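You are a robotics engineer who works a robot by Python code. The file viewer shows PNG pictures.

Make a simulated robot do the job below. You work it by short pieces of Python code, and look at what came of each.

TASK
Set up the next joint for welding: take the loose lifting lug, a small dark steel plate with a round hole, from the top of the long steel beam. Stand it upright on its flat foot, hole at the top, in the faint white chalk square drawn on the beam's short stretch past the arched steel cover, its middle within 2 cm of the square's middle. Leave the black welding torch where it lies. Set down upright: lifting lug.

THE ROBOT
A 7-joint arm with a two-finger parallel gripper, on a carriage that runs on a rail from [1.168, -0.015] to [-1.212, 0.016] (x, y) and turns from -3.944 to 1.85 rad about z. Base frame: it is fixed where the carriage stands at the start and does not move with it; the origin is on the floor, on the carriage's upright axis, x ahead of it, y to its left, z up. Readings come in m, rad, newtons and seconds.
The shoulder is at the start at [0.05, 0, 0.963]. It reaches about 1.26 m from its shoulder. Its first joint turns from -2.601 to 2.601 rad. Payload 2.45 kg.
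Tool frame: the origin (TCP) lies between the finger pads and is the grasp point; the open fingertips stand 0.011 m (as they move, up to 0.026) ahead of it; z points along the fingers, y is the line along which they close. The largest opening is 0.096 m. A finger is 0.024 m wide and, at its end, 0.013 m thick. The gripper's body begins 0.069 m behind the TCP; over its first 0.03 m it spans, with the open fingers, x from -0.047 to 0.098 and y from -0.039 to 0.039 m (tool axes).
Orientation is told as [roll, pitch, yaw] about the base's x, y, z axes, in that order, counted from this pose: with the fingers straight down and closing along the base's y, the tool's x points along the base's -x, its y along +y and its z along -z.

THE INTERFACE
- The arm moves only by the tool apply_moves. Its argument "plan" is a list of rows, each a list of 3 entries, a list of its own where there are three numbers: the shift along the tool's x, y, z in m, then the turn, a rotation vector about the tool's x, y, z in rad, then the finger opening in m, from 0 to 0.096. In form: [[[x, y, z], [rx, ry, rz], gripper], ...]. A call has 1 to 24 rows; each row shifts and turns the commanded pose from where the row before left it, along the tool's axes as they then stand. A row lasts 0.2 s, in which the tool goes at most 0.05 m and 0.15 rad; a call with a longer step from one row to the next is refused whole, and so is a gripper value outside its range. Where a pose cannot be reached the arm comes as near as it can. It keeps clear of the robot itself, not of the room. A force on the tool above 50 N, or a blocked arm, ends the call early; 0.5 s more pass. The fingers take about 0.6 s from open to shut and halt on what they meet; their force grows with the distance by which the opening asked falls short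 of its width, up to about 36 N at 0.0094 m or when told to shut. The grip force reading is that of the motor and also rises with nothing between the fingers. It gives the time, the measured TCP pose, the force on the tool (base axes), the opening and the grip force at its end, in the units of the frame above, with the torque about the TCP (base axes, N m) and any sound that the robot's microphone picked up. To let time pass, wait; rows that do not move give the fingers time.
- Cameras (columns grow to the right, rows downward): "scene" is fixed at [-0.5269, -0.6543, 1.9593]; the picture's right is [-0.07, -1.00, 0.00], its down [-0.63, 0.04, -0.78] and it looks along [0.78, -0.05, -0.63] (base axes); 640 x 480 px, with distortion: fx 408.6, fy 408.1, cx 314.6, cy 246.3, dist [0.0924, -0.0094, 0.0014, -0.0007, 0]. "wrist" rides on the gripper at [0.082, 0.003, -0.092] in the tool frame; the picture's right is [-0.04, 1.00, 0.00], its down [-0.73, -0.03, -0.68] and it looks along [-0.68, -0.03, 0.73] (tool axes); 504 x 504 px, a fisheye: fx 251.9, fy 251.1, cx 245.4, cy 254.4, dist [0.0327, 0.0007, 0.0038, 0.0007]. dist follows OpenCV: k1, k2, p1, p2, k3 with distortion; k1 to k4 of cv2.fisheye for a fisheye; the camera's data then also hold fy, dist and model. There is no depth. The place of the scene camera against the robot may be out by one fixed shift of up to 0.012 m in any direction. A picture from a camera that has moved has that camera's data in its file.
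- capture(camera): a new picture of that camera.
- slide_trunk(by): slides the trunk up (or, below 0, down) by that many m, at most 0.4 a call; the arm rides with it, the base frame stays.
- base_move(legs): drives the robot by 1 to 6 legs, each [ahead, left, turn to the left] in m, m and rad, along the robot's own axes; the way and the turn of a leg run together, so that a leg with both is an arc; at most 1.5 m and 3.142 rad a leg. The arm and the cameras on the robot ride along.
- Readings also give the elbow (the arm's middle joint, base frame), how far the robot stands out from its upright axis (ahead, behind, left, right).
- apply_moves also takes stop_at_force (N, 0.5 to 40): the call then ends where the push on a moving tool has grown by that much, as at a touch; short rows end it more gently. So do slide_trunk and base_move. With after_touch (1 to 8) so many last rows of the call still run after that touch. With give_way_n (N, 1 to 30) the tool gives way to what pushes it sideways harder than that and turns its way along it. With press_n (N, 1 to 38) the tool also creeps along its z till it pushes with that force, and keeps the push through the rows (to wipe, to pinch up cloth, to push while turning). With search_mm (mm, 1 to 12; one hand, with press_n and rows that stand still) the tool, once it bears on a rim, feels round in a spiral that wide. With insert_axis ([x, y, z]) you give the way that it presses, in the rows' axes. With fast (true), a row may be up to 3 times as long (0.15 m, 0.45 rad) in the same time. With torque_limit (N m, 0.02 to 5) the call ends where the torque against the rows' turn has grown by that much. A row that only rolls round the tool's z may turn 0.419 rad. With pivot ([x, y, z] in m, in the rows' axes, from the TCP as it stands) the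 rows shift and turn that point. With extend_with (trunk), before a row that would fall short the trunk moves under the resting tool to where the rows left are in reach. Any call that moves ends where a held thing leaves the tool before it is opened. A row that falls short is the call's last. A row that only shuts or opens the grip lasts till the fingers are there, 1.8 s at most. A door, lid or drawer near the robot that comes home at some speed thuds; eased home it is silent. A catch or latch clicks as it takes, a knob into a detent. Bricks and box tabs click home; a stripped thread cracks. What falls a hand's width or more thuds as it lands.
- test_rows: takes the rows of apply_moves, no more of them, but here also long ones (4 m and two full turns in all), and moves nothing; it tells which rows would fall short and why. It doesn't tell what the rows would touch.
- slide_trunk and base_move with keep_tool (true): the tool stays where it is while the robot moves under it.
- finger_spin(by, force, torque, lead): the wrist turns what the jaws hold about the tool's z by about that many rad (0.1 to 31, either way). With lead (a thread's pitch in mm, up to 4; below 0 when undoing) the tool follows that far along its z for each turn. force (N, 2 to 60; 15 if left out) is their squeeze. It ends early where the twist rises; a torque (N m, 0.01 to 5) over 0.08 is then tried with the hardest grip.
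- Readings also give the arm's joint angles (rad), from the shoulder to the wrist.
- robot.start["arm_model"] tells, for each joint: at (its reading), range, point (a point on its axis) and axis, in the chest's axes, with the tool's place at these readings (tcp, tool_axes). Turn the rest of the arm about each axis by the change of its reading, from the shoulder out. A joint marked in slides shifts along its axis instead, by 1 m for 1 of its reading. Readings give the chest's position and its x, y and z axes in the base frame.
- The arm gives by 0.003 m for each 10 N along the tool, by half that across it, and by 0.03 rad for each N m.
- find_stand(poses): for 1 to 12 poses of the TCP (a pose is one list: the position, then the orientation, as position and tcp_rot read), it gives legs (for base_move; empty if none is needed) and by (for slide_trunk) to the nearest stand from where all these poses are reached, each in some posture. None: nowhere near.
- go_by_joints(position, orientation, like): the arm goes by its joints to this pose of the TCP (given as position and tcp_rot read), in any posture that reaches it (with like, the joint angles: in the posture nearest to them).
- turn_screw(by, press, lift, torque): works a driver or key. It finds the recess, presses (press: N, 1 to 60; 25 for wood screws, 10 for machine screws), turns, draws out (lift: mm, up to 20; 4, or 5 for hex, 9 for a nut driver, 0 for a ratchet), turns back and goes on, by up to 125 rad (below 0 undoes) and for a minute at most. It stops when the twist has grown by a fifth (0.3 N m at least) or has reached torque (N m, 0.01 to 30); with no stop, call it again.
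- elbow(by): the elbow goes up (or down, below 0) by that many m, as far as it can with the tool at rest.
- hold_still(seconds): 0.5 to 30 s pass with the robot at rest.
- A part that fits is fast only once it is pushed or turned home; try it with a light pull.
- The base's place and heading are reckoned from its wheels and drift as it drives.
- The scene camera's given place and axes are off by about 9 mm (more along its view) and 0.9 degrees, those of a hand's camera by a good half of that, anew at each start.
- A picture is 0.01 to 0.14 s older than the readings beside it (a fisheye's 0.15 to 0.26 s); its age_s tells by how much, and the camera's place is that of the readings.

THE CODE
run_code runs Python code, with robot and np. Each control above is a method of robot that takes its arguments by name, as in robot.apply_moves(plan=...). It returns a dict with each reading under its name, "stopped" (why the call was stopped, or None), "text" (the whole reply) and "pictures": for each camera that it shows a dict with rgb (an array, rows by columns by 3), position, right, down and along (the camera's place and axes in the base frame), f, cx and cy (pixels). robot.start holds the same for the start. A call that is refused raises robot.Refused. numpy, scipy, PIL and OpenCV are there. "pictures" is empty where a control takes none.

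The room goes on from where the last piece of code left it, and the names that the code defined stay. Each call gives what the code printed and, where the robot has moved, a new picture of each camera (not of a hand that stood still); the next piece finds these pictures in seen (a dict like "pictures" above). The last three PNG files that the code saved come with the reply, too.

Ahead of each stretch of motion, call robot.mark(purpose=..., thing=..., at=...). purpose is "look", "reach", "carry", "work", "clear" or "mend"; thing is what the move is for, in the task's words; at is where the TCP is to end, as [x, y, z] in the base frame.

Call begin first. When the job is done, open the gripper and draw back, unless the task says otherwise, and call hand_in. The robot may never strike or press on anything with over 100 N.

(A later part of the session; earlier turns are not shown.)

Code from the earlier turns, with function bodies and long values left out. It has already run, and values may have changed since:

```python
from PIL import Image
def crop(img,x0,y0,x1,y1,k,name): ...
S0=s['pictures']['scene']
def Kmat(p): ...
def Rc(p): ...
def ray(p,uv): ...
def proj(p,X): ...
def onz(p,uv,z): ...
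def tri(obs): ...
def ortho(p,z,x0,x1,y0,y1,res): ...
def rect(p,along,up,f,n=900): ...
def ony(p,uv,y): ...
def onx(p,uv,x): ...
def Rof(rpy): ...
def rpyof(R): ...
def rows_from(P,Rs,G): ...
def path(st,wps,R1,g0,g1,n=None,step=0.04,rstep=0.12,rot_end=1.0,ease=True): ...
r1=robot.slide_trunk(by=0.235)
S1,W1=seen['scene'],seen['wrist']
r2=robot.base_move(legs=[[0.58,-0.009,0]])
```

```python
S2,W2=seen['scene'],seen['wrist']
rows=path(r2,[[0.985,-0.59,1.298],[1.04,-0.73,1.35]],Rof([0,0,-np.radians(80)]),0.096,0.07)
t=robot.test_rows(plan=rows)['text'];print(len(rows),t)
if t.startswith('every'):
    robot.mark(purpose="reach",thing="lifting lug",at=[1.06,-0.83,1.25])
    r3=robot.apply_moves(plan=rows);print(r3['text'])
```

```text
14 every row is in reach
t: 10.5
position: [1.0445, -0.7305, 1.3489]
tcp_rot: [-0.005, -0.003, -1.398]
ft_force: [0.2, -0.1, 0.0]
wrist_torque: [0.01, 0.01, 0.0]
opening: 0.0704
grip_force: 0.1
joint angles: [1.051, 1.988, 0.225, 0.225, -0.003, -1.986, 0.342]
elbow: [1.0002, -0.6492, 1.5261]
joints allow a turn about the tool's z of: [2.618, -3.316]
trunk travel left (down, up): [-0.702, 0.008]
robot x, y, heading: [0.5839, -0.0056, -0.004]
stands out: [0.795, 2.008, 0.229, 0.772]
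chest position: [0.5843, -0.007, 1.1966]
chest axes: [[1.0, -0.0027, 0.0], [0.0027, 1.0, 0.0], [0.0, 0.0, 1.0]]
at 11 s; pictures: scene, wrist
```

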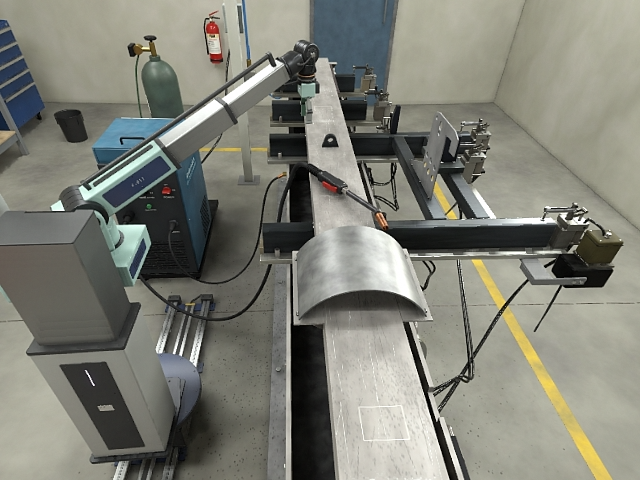

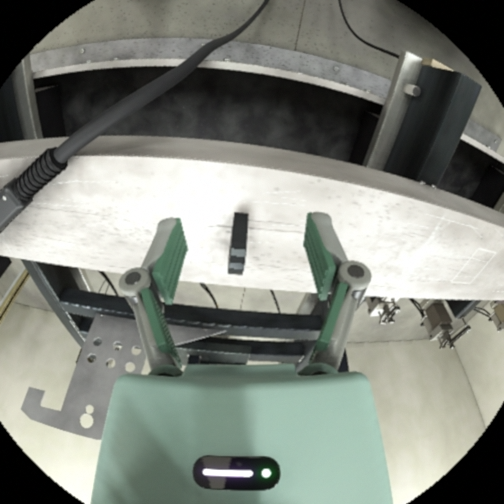

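```python
S3,W3=seen['scene'],seen['wrist']
crop(W3['rgb'],200,195,280,295,10,'a.png')
crop(S3['rgb'],290,85,350,160,12,'b.png')
Image.fromarray(ortho(W3,1.21,0.75,1.6,-1.0,-0.65,0.001)).save('c.png')
print({k:v for k,v in W3.items() if k!='rgb'})
```

```text
{'position': array([ 1.0349, -0.6478,  1.4416]), 'right': array([ 0.9913,  0.132 , -0.0017]), 'down': array([ 0.0977, -0.7256,  0.6811]), 'along': array([ 0.0887, -0.6753, -0.7322]), 'f': 251.9, 'cx': 245.4, 'cy': 254.4, 'fy': 251.1, 'dist': array([0.0327, 0.0007, 0.0038, 0.0007]), 'model': 'fisheye', 'age_s': 0.156}
at 11 s; pictures: a.png, b.png, c.png
```

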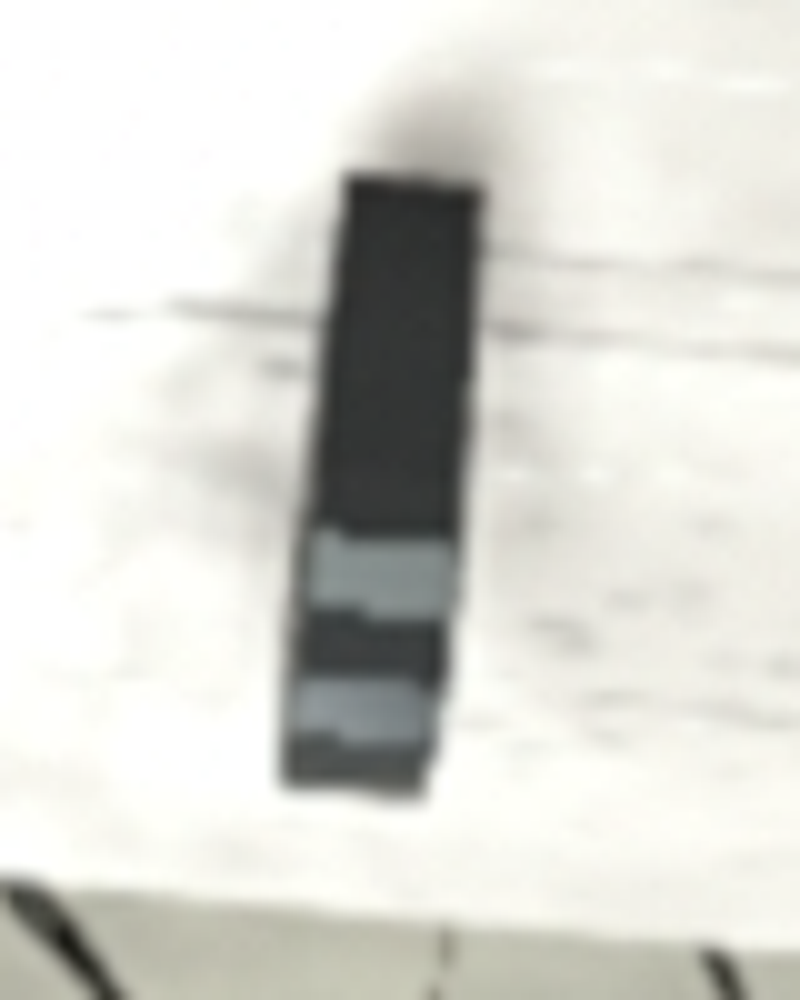

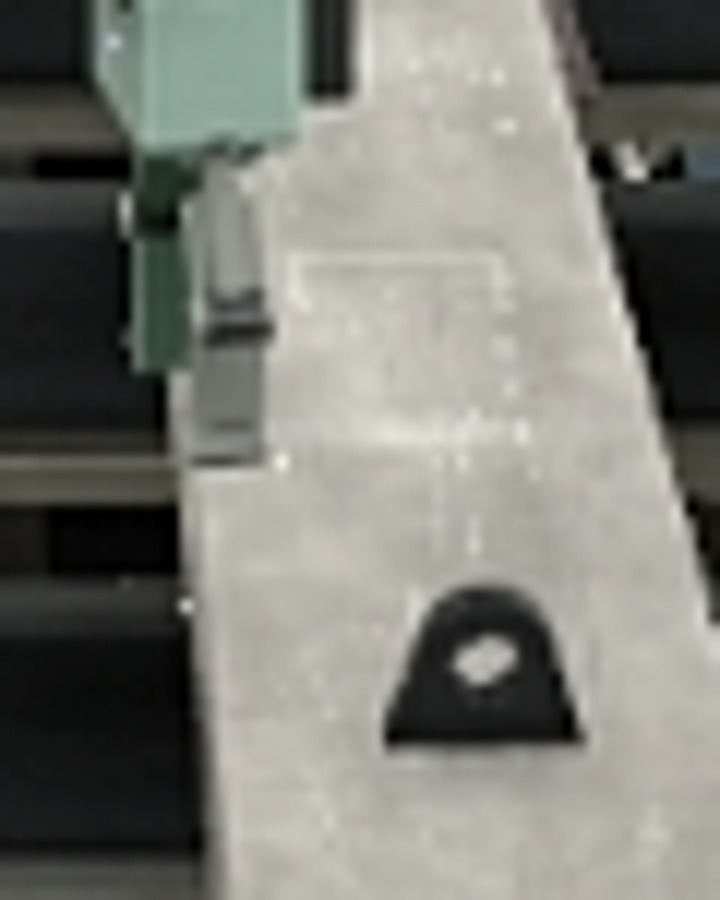

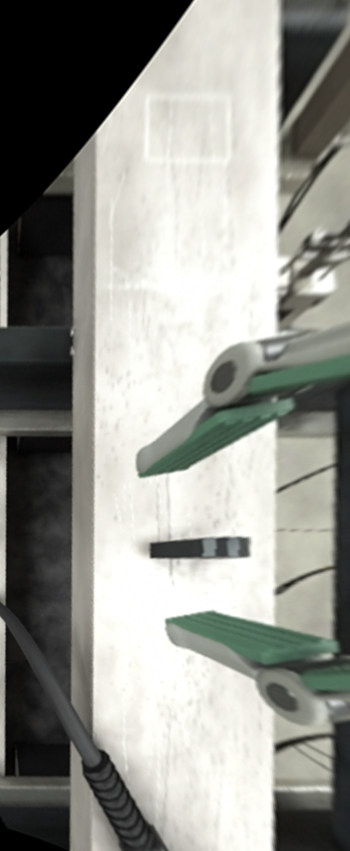

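```python
R3=Rof(r3['tcp_rot']);p3=np.array(r3['position'])
for ah in (0.011,0.02): print('tip',proj(S3,p3+R3@np.array([0,-0.046,ah])),'seen (308.5,123.1)')
X,res=tri([(S3,(321.6,146.6)),(W3,(234.0,211.8))]);print('foot corner',X,res)
for zb in (1.2,1.21,1.22):
    print(zb,onz(W3,[(234.0,211.8),(248.2,212.8)],zb).round(4).tolist(),'top end',onz(W3,[(227.6,273.2),(242.0,274.4)],zb+0.052).round(4).tolist())
print('scene on x',[onx(S3,uv,X[0]).round(4).tolist() for uv in [(321.6,146.6),(338.3,146.4),(330,133.5),(330,139.5)]])
# beam edges
print(onz(W3,[(100,156),(200,160),(300,171),(400,192)],1.21).round(3),onz(W3,[(60,264),(200,283),(280,290),(400,298)],1.21).round(3))
print(onz(S3,[(306.5,130),(309,160),(346,130),(354,160)],1.21).round(3))
```

```text
tip [[308.93807377 123.17981107]] seen (308.5,123.1)
tip [[308.97017357 125.47185137]] seen (308.5,123.1)
foot corner [ 1.04177562 -0.79226332  1.22101544] [array([ 0.1, -0. ]), array([-0. , -0.3])]
1.2 [[1.0425, -0.8064, 1.2], [1.0587, -0.8056, 1.2]] top end [[1.0421, -0.8536, 1.252], [1.0581, -0.8534, 1.252]]
1.21 [[1.0422, -0.7998, 1.21], [1.0577, -0.7991, 1.21]] top end [[1.0417, -0.8428, 1.262], [1.0569, -0.8426, 1.262]]
1.22 [[1.0419, -0.7932, 1.22], [1.0568, -0.7926, 1.22]] top end [[1.0413, -0.8319, 1.272], [1.0557, -0.8317, 1.272]]
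scene on x [[1.0418, -0.792, 1.2208], [1.0418, -0.8612, 1.2194], [1.0418, -0.8254, 1.2759], [1.0418, -0.826, 1.2505]]
[[ 0.896 -0.743  1.21 ]
 [ 1.003 -0.743  1.21 ]
 [ 1.102 -0.741  1.21 ]
 [ 1.225 -0.741  1.21 ]] [[ 0.776 -0.921  1.21 ]
 [ 1.006 -0.925  1.21 ]
 [ 1.123 -0.926  1.21 ]
 [ 1.346 -0.929  1.21 ]]
[[ 1.238 -0.74   1.21 ]
 [ 0.948 -0.734  1.21 ]
 [ 1.225 -0.917  1.21 ]
 [ 0.936 -0.912  1.21 ]]
at 11 s; pictures: none, as the robot has not moved
```

```python
Rg=Rof([0,0,np.radians(-90.8)])
rows=path(r3,[[1.0485,-0.805,1.312],[1.049,-0.827,1.261]],Rg,0.07,0.05,step=0.025,rot_end=0.6)
t=robot.test_rows(plan=rows)['text'];print(len(rows),t)
if t.startswith('every'):
    robot.mark(purpose="reach",thing="lifting lug",at=[1.049,-0.827,1.261])
    r4=robot.apply_moves(plan=rows);print(r4['text'])
```

```text
7 every row is in reach
t: 12.7
position: [1.0491, -0.826, 1.2604]
tcp_rot: [0.007, 0.005, -1.579]
ft_force: [-0.2, 0.2, 0.2]
wrist_torque: [-0.02, -0.02, 0.01]
opening: 0.0492
grip_force: 0.0
joint angles: [1.101, 1.866, 0.25, 0.25, 0.009, -1.868, 0.478]
elbow: [1.0032, -0.7454, 1.4477]
joints allow a turn about the tool's z of: [2.443, -3.491]
trunk travel left (down, up): [-0.702, 0.008]
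robot x, y, heading: [0.5839, -0.0056, -0.004]
stands out: [0.795, 2.008, 0.229, 0.869]
chest position: [0.5843, -0.007, 1.1966]
chest axes: [[1.0, -0.0027, 0.0], [0.0027, 1.0, 0.0], [0.0, 0.0, 1.0]]
at 13 s; pictures: scene, wrist
```

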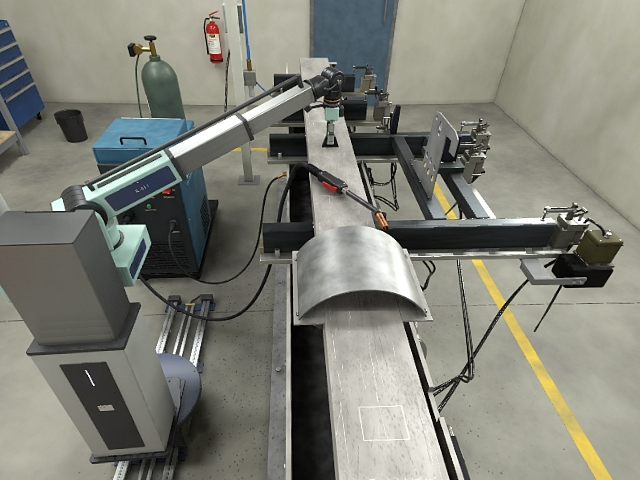

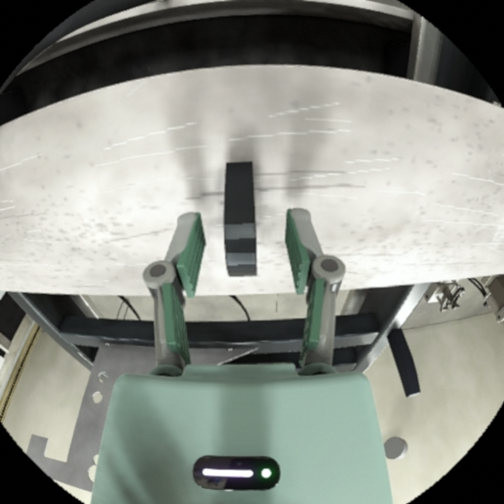

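```python
S4,W4=seen['scene'],seen['wrist']
crop(W4['rgb'],170,145,320,305,6,'a.png')
crop(S4['rgb'],305,100,355,160,14,'b.png')
print(tri([(W3,(234.0,211.8)),(W4,(226.5,162.3))]))
print(tri([(W3,(248.2,212.8)),(W4,(251.8,161.8))]))
print(tri([(W3,(227.6,273.2)),(W4,(228,275.3))]))
print(tri([(W3,(242.0,274.4)),(W4,(257,274.5))]))
R4=Rof(r4['tcp_rot']);p4=np.array(r4['position'])
print(proj(W4,[p4,p4+R4@[0,0.0246,0],p4+R4@[0,-0.0246,0],p4+R4@[0.012,0.0246,0.02],p4+R4@[0.012,-0.0246,0.02]]))
```

```text
(array([ 1.04130853, -0.80003781,  1.21050952]), [array([-0.8,  0.3]), array([ 1.4, -0.8])])
(array([ 1.05690836, -0.80254699,  1.20552098]), [array([-1.2,  0.3]), array([ 2.1, -0.8])])
(array([ 1.04135027, -0.83344541,  1.27106403]), [array([-0. ,  0.3]), array([-0. , -0.7])])
(array([ 1.05534747, -0.82917154,  1.27500915]), [array([-0.1,  0.5]), array([-0. , -1.1])])
[[243.10748257 248.01794234]
 [292.59126232 246.61401004]
 [194.32573195 249.54880135]
 [288.91094183 204.82662013]
 [196.44029569 208.08111773]]
at 13 s; pictures: a.png, b.png
```

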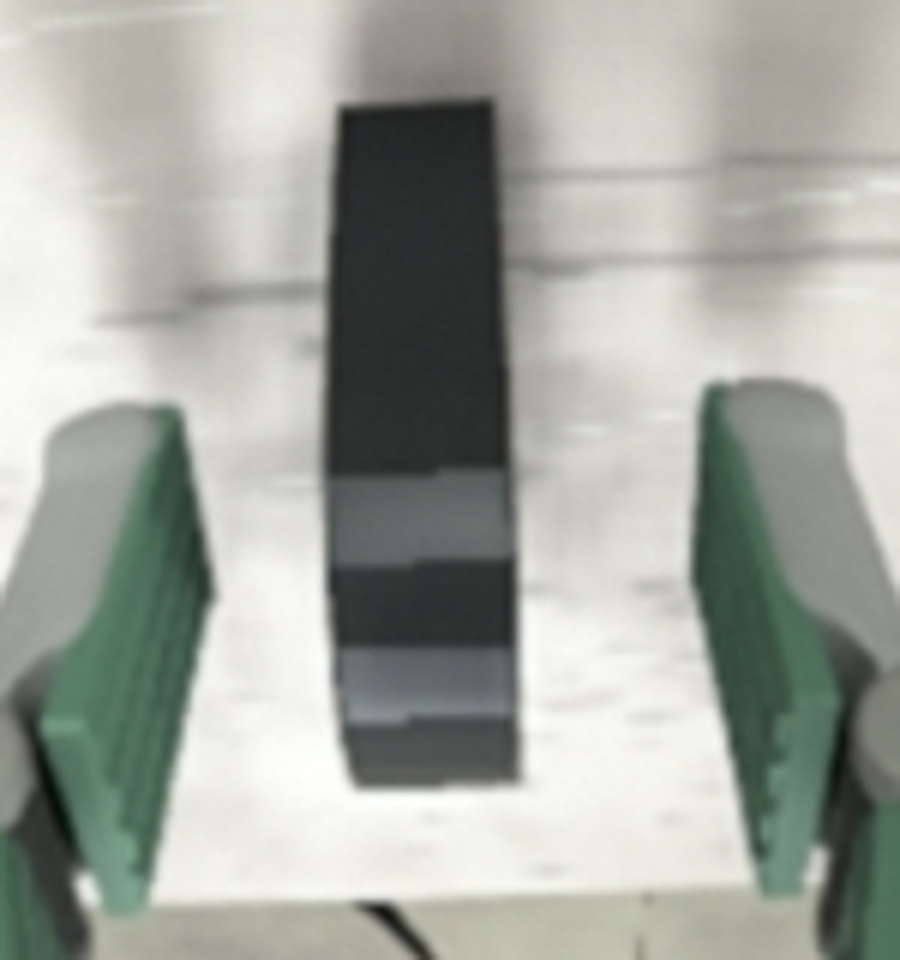

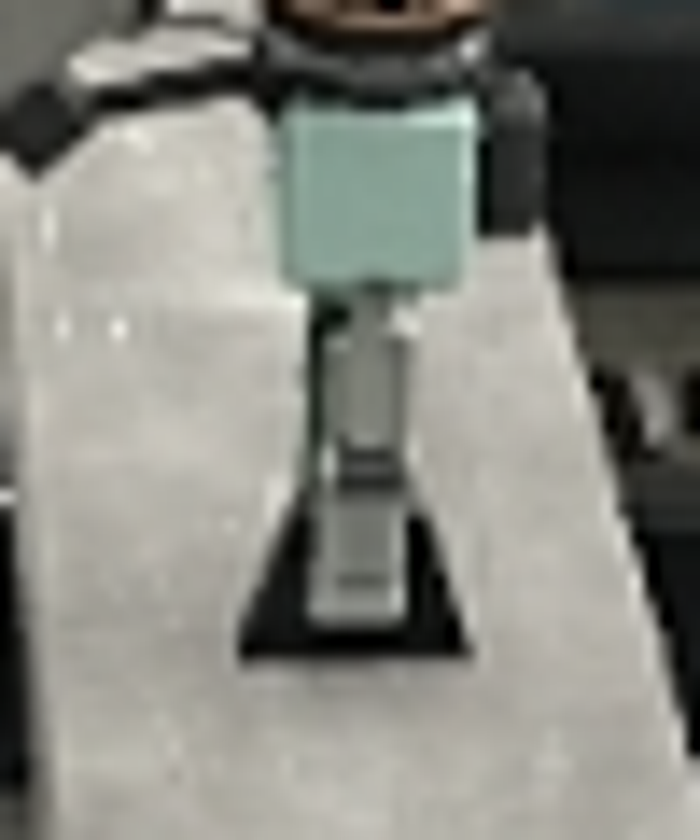

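```python
robot.mark(purpose="reach",thing="lifting lug",at=[1.048,-0.826,1.259])
r5=robot.apply_moves(plan=[[[0,-0.001,0.001],[0,0,0],0.03],[[0,0,0],[0,0,0],0.0]]);print(r5['text'])
```

```text
t: 13.5
position: [1.0476, -0.8259, 1.2612]
tcp_rot: [0.007, 0.005, -1.579]
ft_force: [0.5, 0.2, 1.6]
wrist_torque: [0.01, -0.07, -0.02]
opening: 0.0162
grip_force: 35.8
joint angles: [1.103, 1.868, 0.25, 0.25, 0.01, -1.869, 0.476]
elbow: [1.0024, -0.7451, 1.4476]
joints allow a turn about the tool's z of: [2.443, -3.491]
trunk travel left (down, up): [-0.702, 0.008]
robot x, y, heading: [0.5839, -0.0056, -0.002]
stands out: [0.795, 2.008, 0.229, 0.869]
chest position: [0.5843, -0.0069, 1.1966]
chest axes: [[1.0, -0.0026, 0.0], [0.0026, 1.0, -0.0001], [0.0, 0.0001, 1.0]]
at 14 s; pictures: scene, wrist
```

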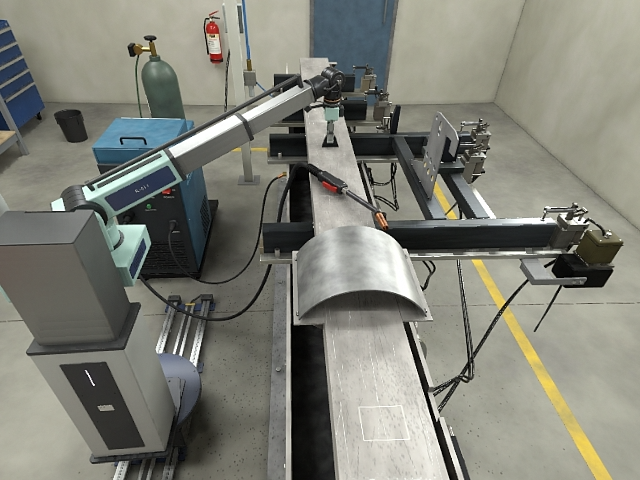

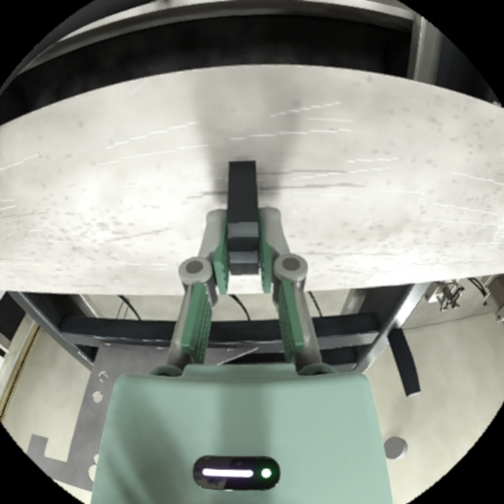

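```python
S5,W5=seen['scene'],seen['wrist']
print('cover base corner',tri([(S1,(292.3,251)),(W1,(14.5,271.5))]))
cv=onz(S0,[[299,319.5],[427,318]],1.22); print(cv,onx(S0,(363,290),cv[:,0].mean()),onz(S0,[[359,407],[402,405.5],[409.5,439],[364,440]],1.215).mean(0))
Rh=Rof(r5['tcp_rot'])
rows=path(r5,[[1.048,-0.826,1.30],[1.062,-0.828,1.405]],Rh,0,0,step=0.03)
t=robot.test_rows(plan=rows)['text'];print(len(rows),t)
if t.startswith('every'):
    robot.mark(purpose="carry",thing="lifting lug",at=[1.062,-0.828,1.405])
    r6=robot.apply_moves(plan=rows);print(r6['text'])
```

```text
cover base corner (array([ 0.38266137, -0.65310512,  1.21220693]), [array([-0. ,  0.1]), array([-0. ,  0.3])])
[[ 0.11837937 -0.66225265  1.22      ]
 [ 0.10361218 -0.96302883  1.22      ]] [ 0.11099578 -0.80609082  1.31482955] [-0.13609494 -0.81059094  1.215     ]
6 every row is in reach
t: 15.2
position: [1.063, -0.8269, 1.404]
tcp_rot: [0.007, 0.005, -1.579]
ft_force: [-0.4, 0.7, -2.8]
wrist_torque: [-0.01, 0.0, -0.03]
opening: 0.0162
grip_force: 35.8
joint angles: [1.087, 2.0, 0.279, 0.279, 0.009, -2.002, 0.494]
elbow: [1.0192, -0.7482, 1.5772]
joints allow a turn about the tool's z of: [2.443, -3.491]
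trunk travel left (down, up): [-0.702, 0.008]
robot x, y, heading: [0.5839, -0.0056, -0.004]
stands out: [0.795, 2.007, 0.228, 0.869]
chest position: [0.5844, -0.0072, 1.1965]
chest axes: [[1.0, -0.0027, -0.0001], [0.0027, 1.0, 0.0001], [0.0001, -0.0001, 1.0]]
at 15 s; pictures: scene, wrist
```

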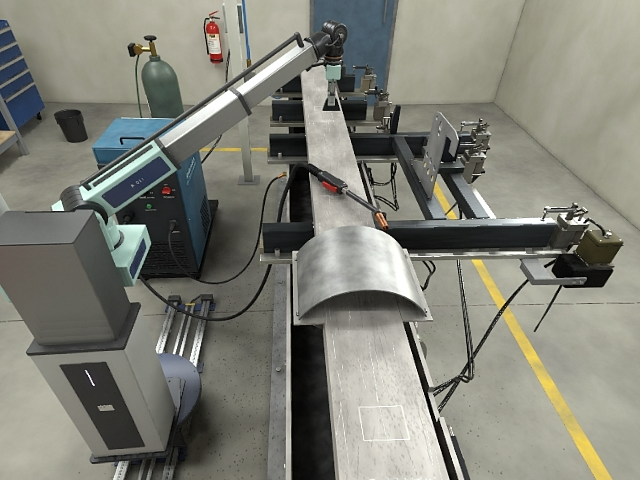

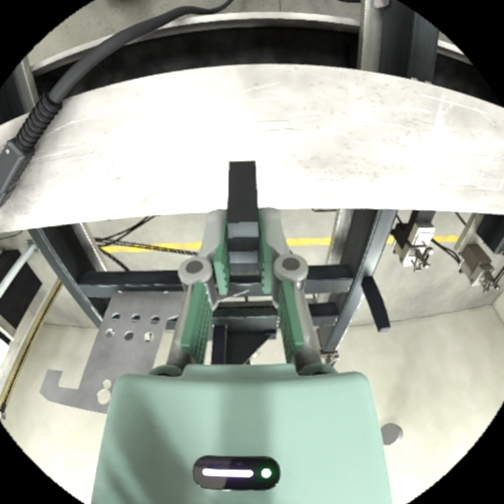

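```python
S6,W6=seen['scene'],seen['wrist']
robot.mark(purpose="carry",thing="lifting lug",at=[-0.06,-0.812,1.404])
r7=robot.base_move(legs=[[-1.12,0.010,0]]);print(r7['text'])
```

```text
t: 21.2
position: [-0.0638, -0.809, 1.4039]
tcp_rot: [0.008, 0.004, -1.574]
ft_force: [0.0, 0.5, -2.9]
wrist_torque: [-0.01, -0.02, -0.02]
opening: 0.0162
grip_force: 35.6
joint angles: [1.087, 2.0, 0.279, 0.279, 0.009, -2.002, 0.494]
elbow: [-0.1062, -0.7295, 1.5803]
trunk travel left (down, up): [-0.702, 0.008]
robot x, y, heading: [-0.5504, 0.0107, 0.006]
stands out: [1.928, 0.875, 0.229, 0.869]
chest position: [-0.5484, 0.0073, 1.1966]
chest axes: [[1.0, 0.0031, -0.0002], [-0.0031, 1.0, 0.0001], [0.0002, -0.0001, 1.0]]
at 21 s; pictures: scene, wrist
```

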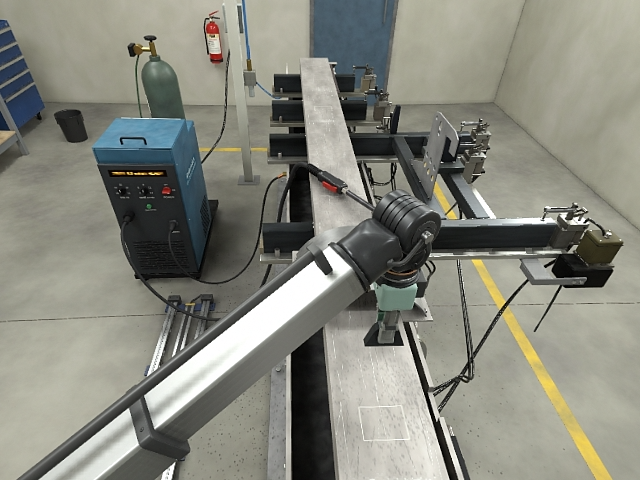

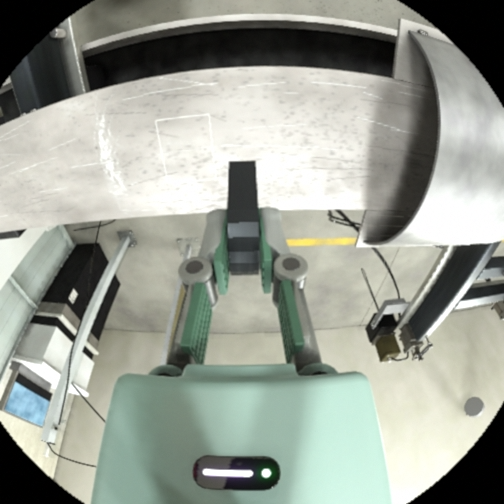

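```python
S7,W7=seen['scene'],seen['wrist']
def cropc(img,x0,y0,x1,y1,k,name,lo=2,hi=99.8):
    a=img[y0:y1,x0:x1].astype(float).mean(2); l,h=np.percentile(a,[lo,hi]); l=max(l,h-90)
    a=np.clip((a-l)/(h-l),0,1)*255
    Image.fromarray(a.astype(np.uint8)).resize(((x1-x0)*k,(y1-y0)*k),Image.BICUBIC).save(name)
cropc(W7['rgb'],140,100,230,190,10,'a.png')
cropc(S7['rgb'],345,390,425,455,12,'b.png')
Image.fromarray(ortho(W7,1.215,-0.6,0.3,-1.0,-0.6,0.001)).save('c.png')
```

```text
at 21 s; pictures: a.png, b.png, c.png
```

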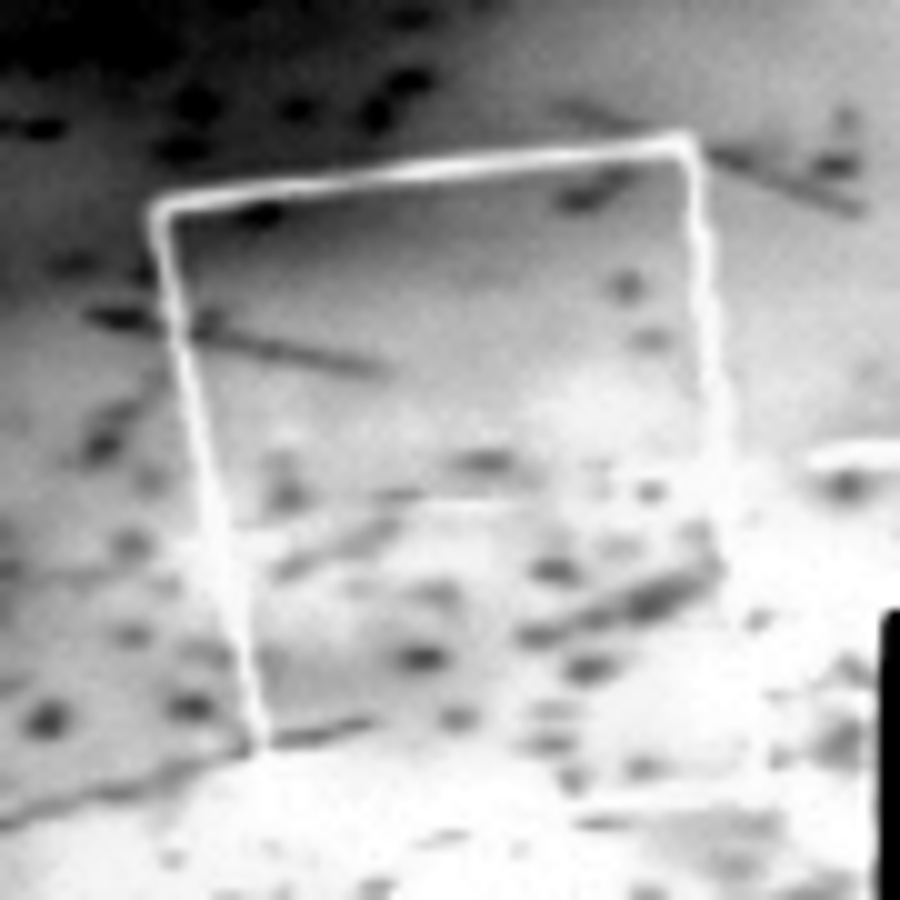

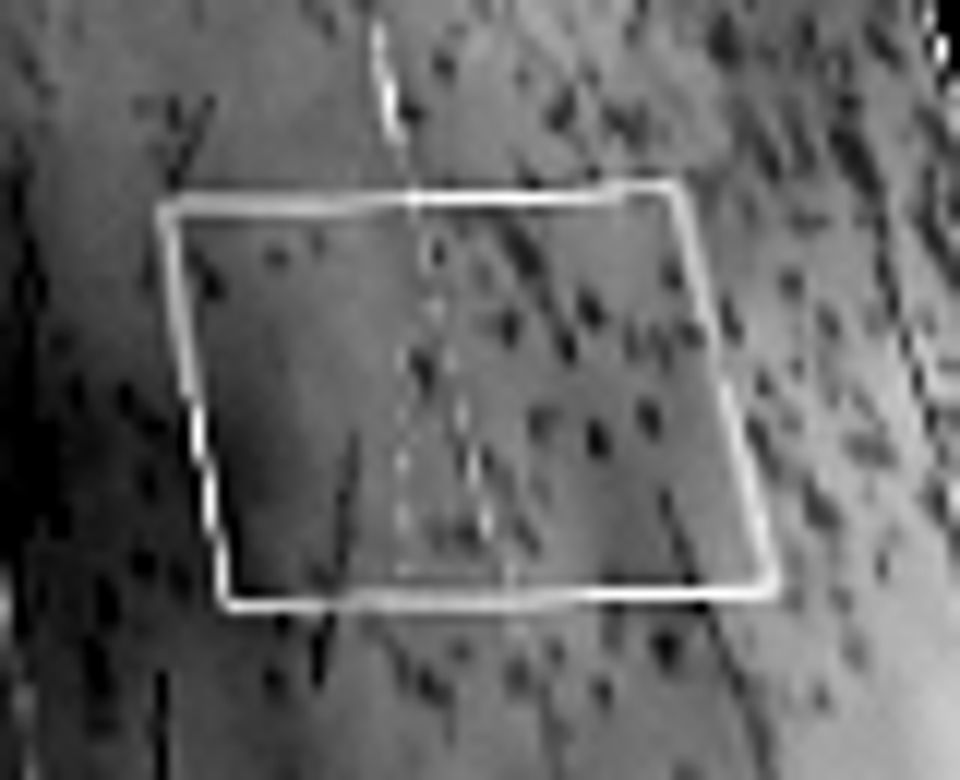

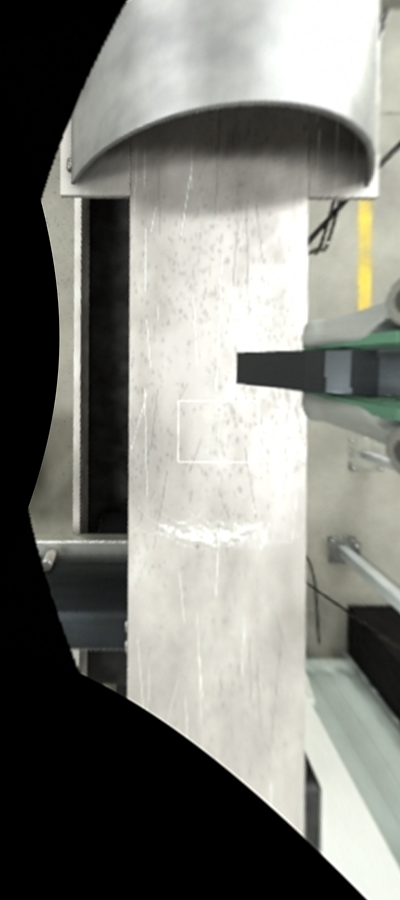

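```python
sc=np.array([(167,208),(678,186),(772,590),(228,605)])/12+[345,390]-0.5
wc=np.array([(686,143),(157,208)])/10+[140,100]-0.5
print(tri([(S7,sc[0]),(W7,wc[0])]),tri([(S7,sc[3]),(W7,wc[1])]))
for zb in (1.21,1.215,1.22):
    Q=onz(S7,sc,zb);Wq=onz(W7,wc,zb)
    print(zb,'scene',Q[:,:2].round(4).tolist(),Q.mean(0).round(4),'\n   wrist',Wq[:,:2].round(4).tolist(),'centre',(Wq.mean(0)+(Q[[1,2]].mean(0)-Q[[0,3]].mean(0))/2).round(4))
crop(S7['rgb'],350,300,420,360,12,'a.png')
R5=Rof(r5['tcp_rot']);p5=np.array(r5['position'])
for zb in (1.21,1.215,1.22):
    e=onz(W5,[(229.5,161.5),(255.5,161)],zb); print(zb,((e-p5)@R5).round(4).tolist())
```

```text
(array([-0.10135118, -0.77362614,  1.21245806]), [array([ 2.3, -0.4]), array([-0.5, -4. ])]) (array([-0.16289499, -0.77362144,  1.20997245]), [array([ 2.7, -0.5]), array([-0.7, -4.2])])
1.21 scene [[-0.1005, -0.7694], [-0.1017, -0.8527], [-0.1659, -0.8511], [-0.1634, -0.7686]] [-0.1329 -0.8105  1.21  ] 
   wrist [[-0.1017, -0.7787], [-0.163, -0.7786]] centre [-0.1332 -0.8201  1.21  ]
1.215 scene [[-0.1034, -0.7686], [-0.1045, -0.8514], [-0.1683, -0.8498], [-0.1659, -0.7679]] [-0.1355 -0.8094  1.215 ] 
   wrist [[-0.1009, -0.7778], [-0.1612, -0.7777]] centre [-0.132 -0.819  1.215]
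1.22 scene [[-0.1062, -0.7678], [-0.1073, -0.8501], [-0.1707, -0.8485], [-0.1683, -0.7671]] [-0.1381 -0.8084  1.22  ] 
   wrist [[-0.1002, -0.7769], [-0.1595, -0.7768]] centre [-0.1307 -0.8178  1.22  ]
1.21 [[0.025, -0.0074, 0.0513], [0.0247, 0.0082, 0.0514]]
1.215 [[0.027, -0.007, 0.0463], [0.0266, 0.0081, 0.0464]]
1.22 [[0.029, -0.0066, 0.0413], [0.0286, 0.008, 0.0414]]
at 21 s; pictures: a.png
```

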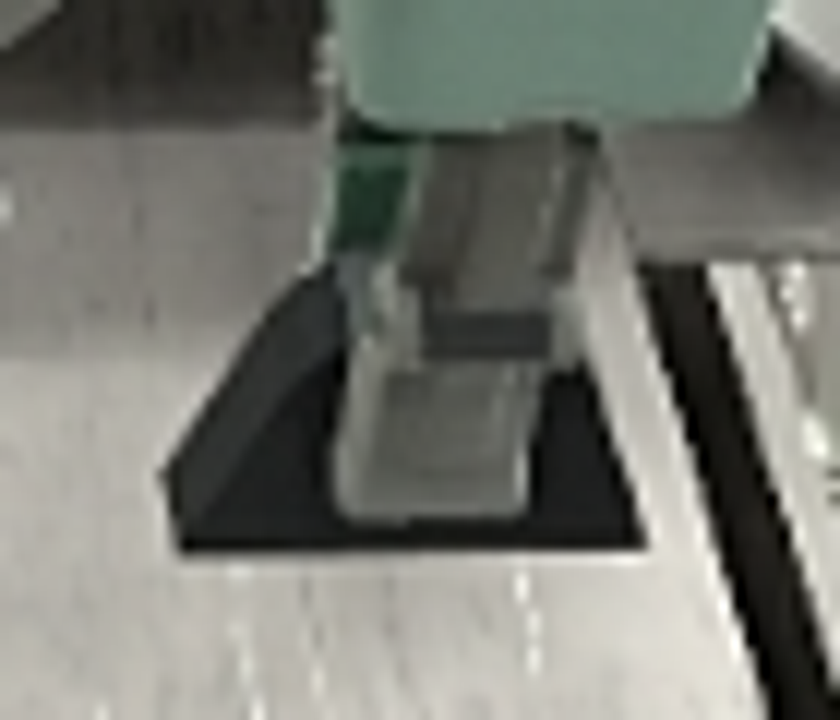

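```python
print('lug foot by scene',onz(S7,[(364.4,345.5),(403.6,345.2)],1.358).round(4))
rows=path(r7,[[-0.112,-0.811,1.345],[-0.134,-0.812,1.283]],Rh,0,0,step=0.028)
t=robot.test_rows(plan=rows)['text'];print(len(rows),t)
if t.startswith('every'):
    robot.mark(purpose="carry",thing="lifting lug",at=[-0.134,-0.812,1.26])
    r8=robot.apply_moves(plan=rows);print(r8['text'])
```

```text
lug foot by scene [[-0.0705 -0.7755  1.358 ]
 [-0.0741 -0.8456  1.358 ]]
6 every row is in reach
t: 22.8
position: [-0.1341, -0.8131, 1.2829]
tcp_rot: [0.008, 0.004, -1.574]
ft_force: [-0.2, 0.1, -2.7]
wrist_torque: [0.04, -0.02, -0.03]
opening: 0.0162
grip_force: 36.2
joint angles: [1.157, 1.895, 0.244, 0.244, 0.009, -1.897, 0.422]
elbow: [-0.1746, -0.7278, 1.4691]
joints allow a turn about the tool's z of: [2.443, -3.316]
trunk travel left (down, up): [-0.702, 0.008]
robot x, y, heading: [-0.5507, 0.0107, 0.006]
stands out: [1.928, 0.875, 0.228, 0.871]
chest position: [-0.5487, 0.0072, 1.1966]
chest axes: [[1.0, 0.0031, -0.0001], [-0.0031, 1.0, 0.0002], [0.0001, -0.0002, 1.0]]
at 23 s; pictures: scene, wrist
```

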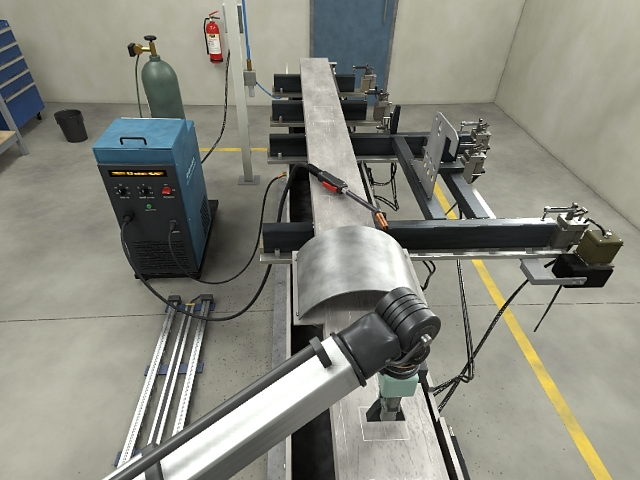

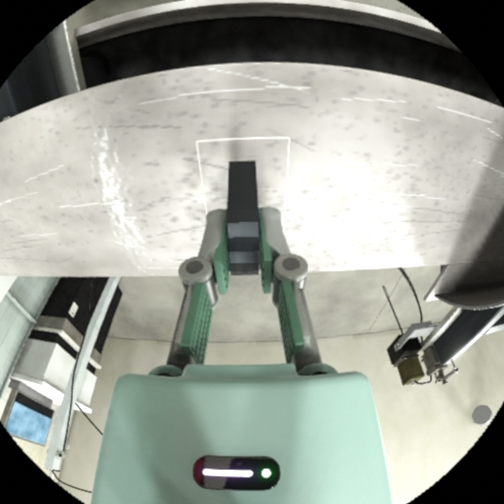

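```python
S8,W8=seen['scene'],seen['wrist']
crop(S8['rgb'],345,385,425,455,12,'a.png')
crop(W8['rgb'],180,120,310,250,7,'b.png')
w8=[(289.3,137.3),(196.8,140.5)]
for a,b in zip(wc,w8): print(tri([(W7,a),(W8,b)]))
for zb in (1.21,1.215,1.22): print(zb,onz(W8,w8,zb).round(4).tolist())
print('foot edge wrist',onz(W8,[(229.5,161.5),(255.5,161)],1.2829-0.046).round(4))
```

```text
(array([-0.10194494, -0.77916149,  1.20861722]), [array([-0.1,  0.2]), array([ 0.1, -0.3])])
(array([-0.16505925, -0.77970382,  1.20460698]), [array([-0.1,  0.1]), array([ 0.1, -0.2])])
1.21 [[-0.1022, -0.779, 1.21], [-0.1641, -0.7783, 1.21]]
1.215 [[-0.1031, -0.7775, 1.215], [-0.1631, -0.7769, 1.215]]
1.22 [[-0.1039, -0.7761, 1.22], [-0.1621, -0.7755, 1.22]]
foot edge wrist [[-0.1412 -0.785   1.2369]
 [-0.1261 -0.7855  1.2369]]
at 23 s; pictures: a.png, b.png
```

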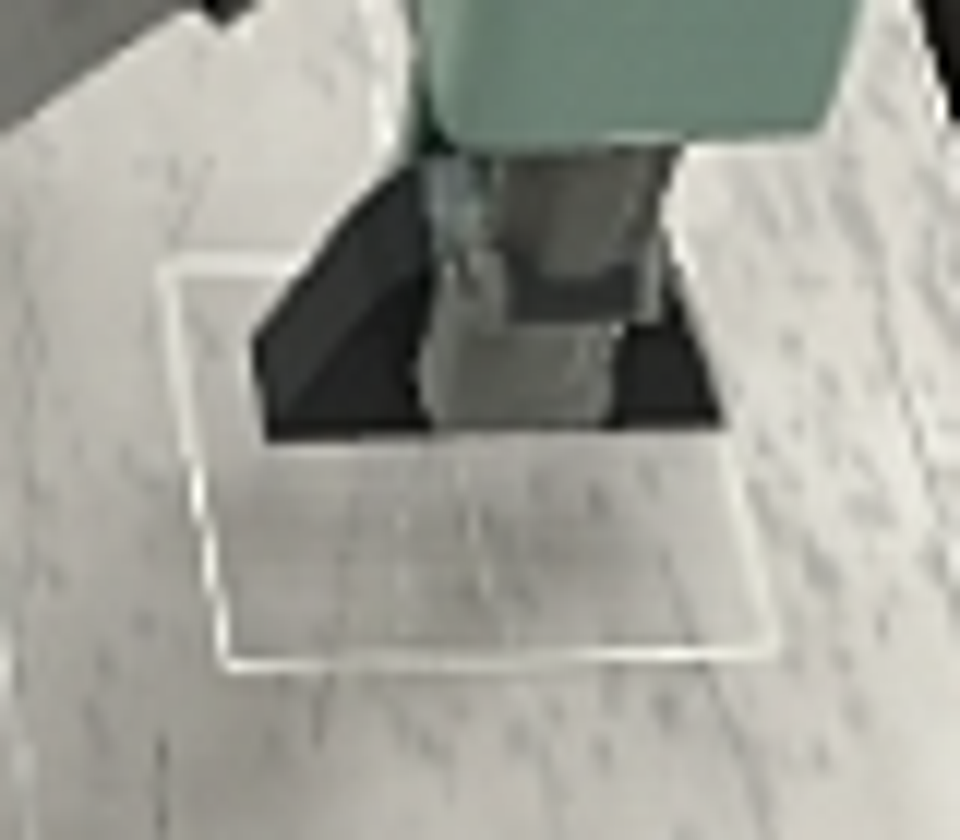

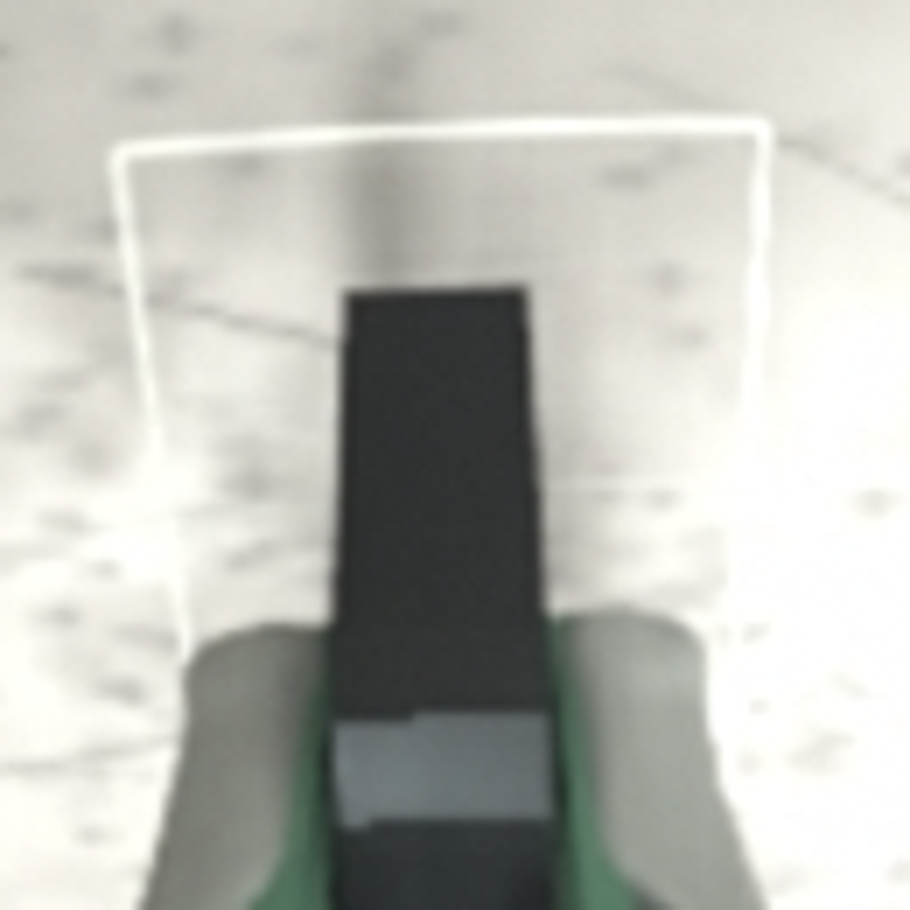

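```python
R8=Rof(r8['tcp_rot'])
dn=R8.T@np.array([0,0,-1.])
rows=[[(dn*d).tolist(),[0,0,0],0.0] for d in (0.005,0.005,0.005,0.003,0.002,0.002,0.002,0.002,0.002,0.002,0.002)]
robot.mark(purpose="carry",thing="lifting lug",at=[-0.134,-0.813,1.26])
r9=robot.apply_moves(plan=rows,stop_at_force=4);print(r9['text'])
```

```text
t: 25.1
position: [-0.1346, -0.8137, 1.2612]
tcp_rot: [0.008, 0.004, -1.574]
ft_force: [-0.3, -0.1, -1.4]
wrist_torque: [-0.01, 0.02, 0.01]
opening: 0.0162
grip_force: 36.3
joint angles: [1.157, 1.874, 0.241, 0.241, 0.009, -1.876, 0.422]
elbow: [-0.1767, -0.7251, 1.4475]
joints allow a turn about the tool's z of: [2.443, -3.316]
trunk travel left (down, up): [-0.702, 0.008]
robot x, y, heading: [-0.5507, 0.0107, 0.006]
stands out: [1.928, 0.875, 0.228, 0.871]
chest position: [-0.5487, 0.0072, 1.1965]
chest axes: [[1.0, 0.0031, -0.0001], [-0.0031, 1.0, 0.0002], [0.0001, -0.0002, 1.0]]
stopped in row 9: the force on the tool changed by as much as was asked; the commanded pose now lies on the row's line, as far along as the tool got
at 25 s; pictures: scene, wrist
```

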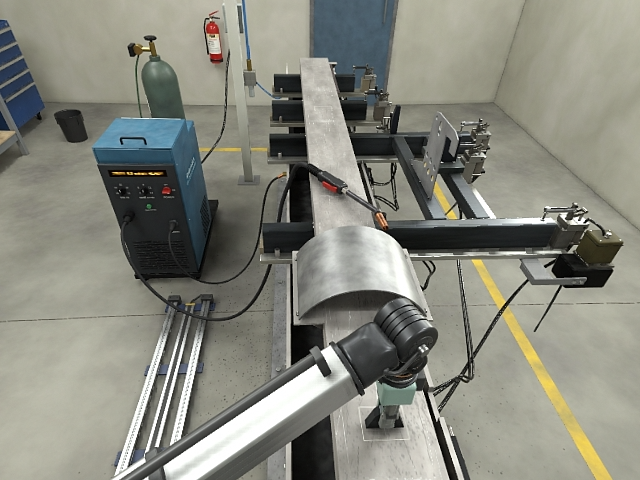

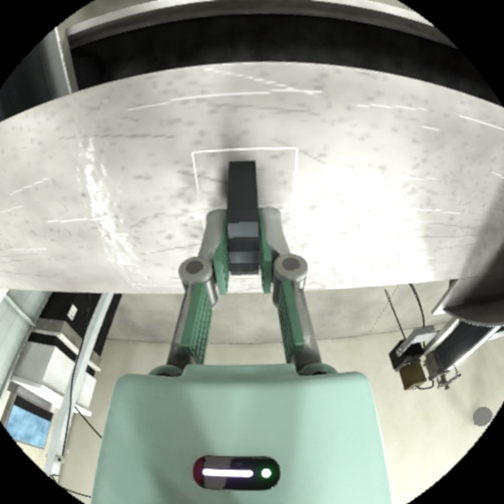

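```python
rows=[[[0,0,0],[0,0,0],0.024],[[0,0,0],[0,0,0],0.05]]+path(r9,[[-0.135,-0.808,1.315],[-0.15,-0.74,1.352]],Rof(r9['tcp_rot']),0.055,0.08,step=0.028)
t=robot.test_rows(plan=rows)['text'];print(len(rows),t)
if t.startswith('every'):
    robot.mark(purpose="clear",thing="lifting lug",at=[-0.15,-0.74,1.352])
    r10=robot.apply_moves(plan=rows);print(r10['text'])
```

```text
8 every row is in reach
t: 27.6
position: [-0.1506, -0.7391, 1.3522]
tcp_rot: [0.007, 0.001, -1.579]
ft_force: [-0.3, 0.5, 0.3]
wrist_torque: [-0.01, 0.0, 0.0]
opening: 0.0801
grip_force: 0.1
joint angles: [1.138, 1.995, 0.222, 0.222, 0.009, -1.993, 0.449]
elbow: [-0.1899, -0.6589, 1.5261]
joints allow a turn about the tool's z of: [2.443, -3.316]
trunk travel left (down, up): [-0.702, 0.008]
robot x, y, heading: [-0.5507, 0.0107, 0.006]
stands out: [1.928, 0.875, 0.229, 0.797]
chest position: [-0.5488, 0.0074, 1.1966]
chest axes: [[1.0, 0.0031, 0.0], [-0.0031, 1.0, 0.0], [0.0, 0.0, 1.0]]
at 28 s; pictures: scene, wrist
```

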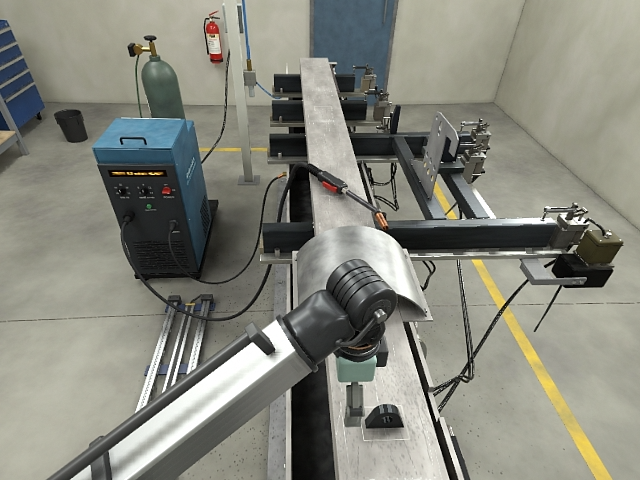

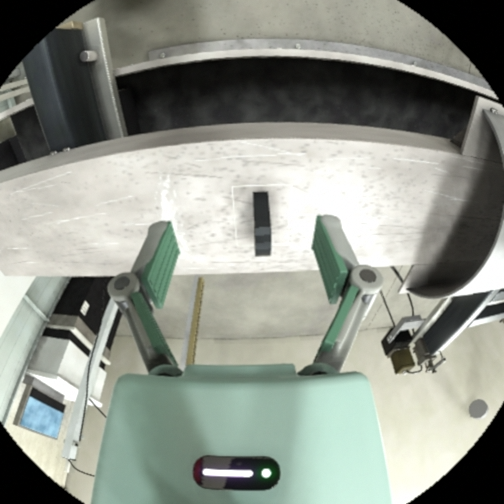

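```python
SA,WA=seen['scene'],seen['wrist']
crop(SA['rgb'],345,385,425,455,12,'a.png')
Image.fromarray(np.hstack([S0['rgb'][150:245,280:400],SA['rgb'][150:245,280:400]])).resize((1200,475),Image.BICUBIC).save('b.png')
g=SA['rgb'].astype(float).mean(2)[400:435,358:410]<85
ys,xs=np.nonzero(g); yb=ys.max(); row=np.nonzero(g[yb-1])[0]
e=onz(SA,[(358+row.min()-0.5,400+yb+0.3),(358+row.max()+0.5,400+yb-0.2)],1.215)
print('foot near edge',e.round(4),'lug middle',(e.mean(0)+[0.008,0,0]).round(4),'square',onz(SA,sc,1.215).mean(0).round(4))
```

```text
foot near edge [[-0.1472 -0.7748  1.215 ]
 [-0.1484 -0.8117  1.215 ]] lug middle [-0.1398 -0.7932  1.215 ] square [-0.1355 -0.8094  1.215 ]
at 28 s; pictures: a.png, b.png
```

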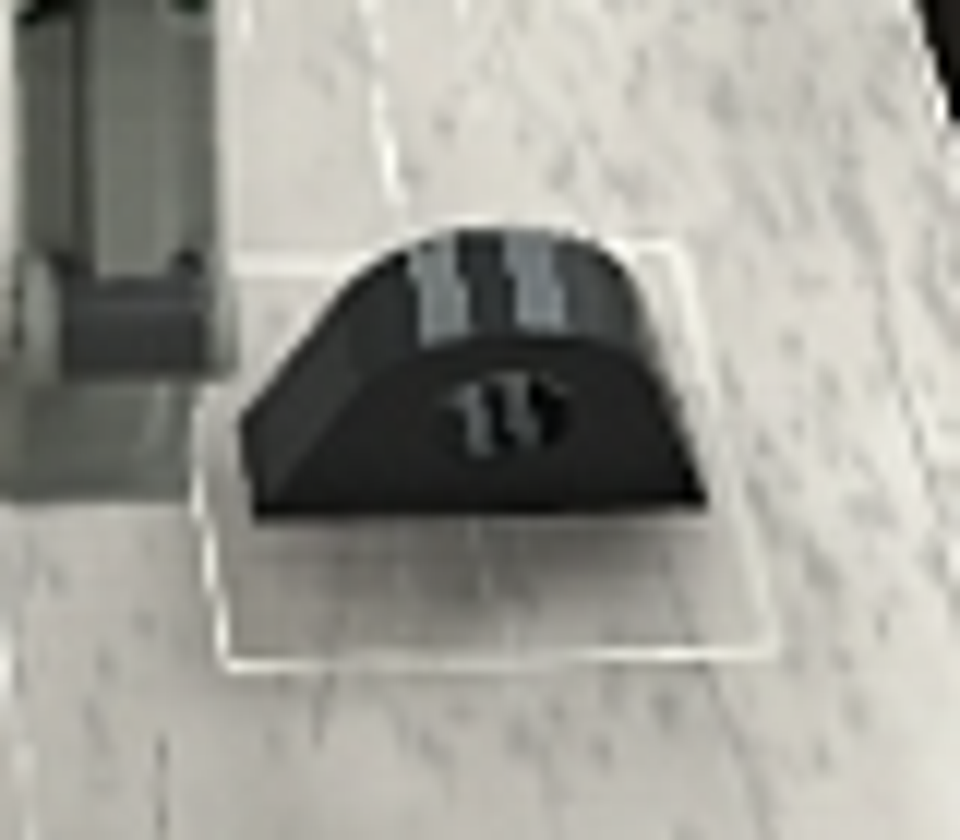

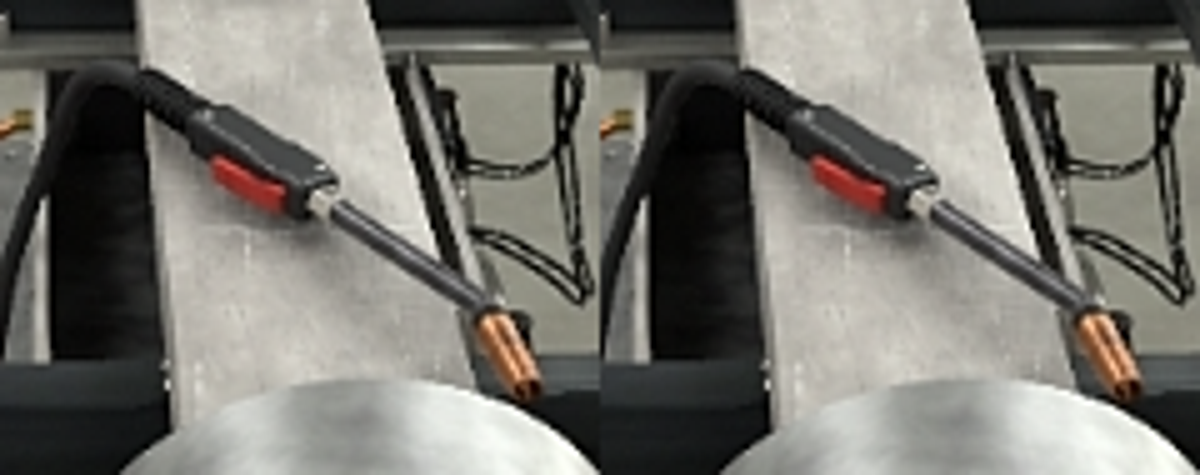

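```python
e=onz(SA,np.array([(255,520),(710,511)])/12+[345,385]-0.5,1.215)
m=e.mean(0)+[0.008,0,0];q=onz(SA,sc,1.215).mean(0)
print('foot length',np.linalg.norm(e[0]-e[1]).round(4),'offset',(m-q).round(4))
```

```text
foot length 0.0701 offset [-0.0023 -0.0013  0.    ]
at 28 s; pictures: none, as the robot has not moved
```

Request:
hand_in()

```text
Handed in.
```

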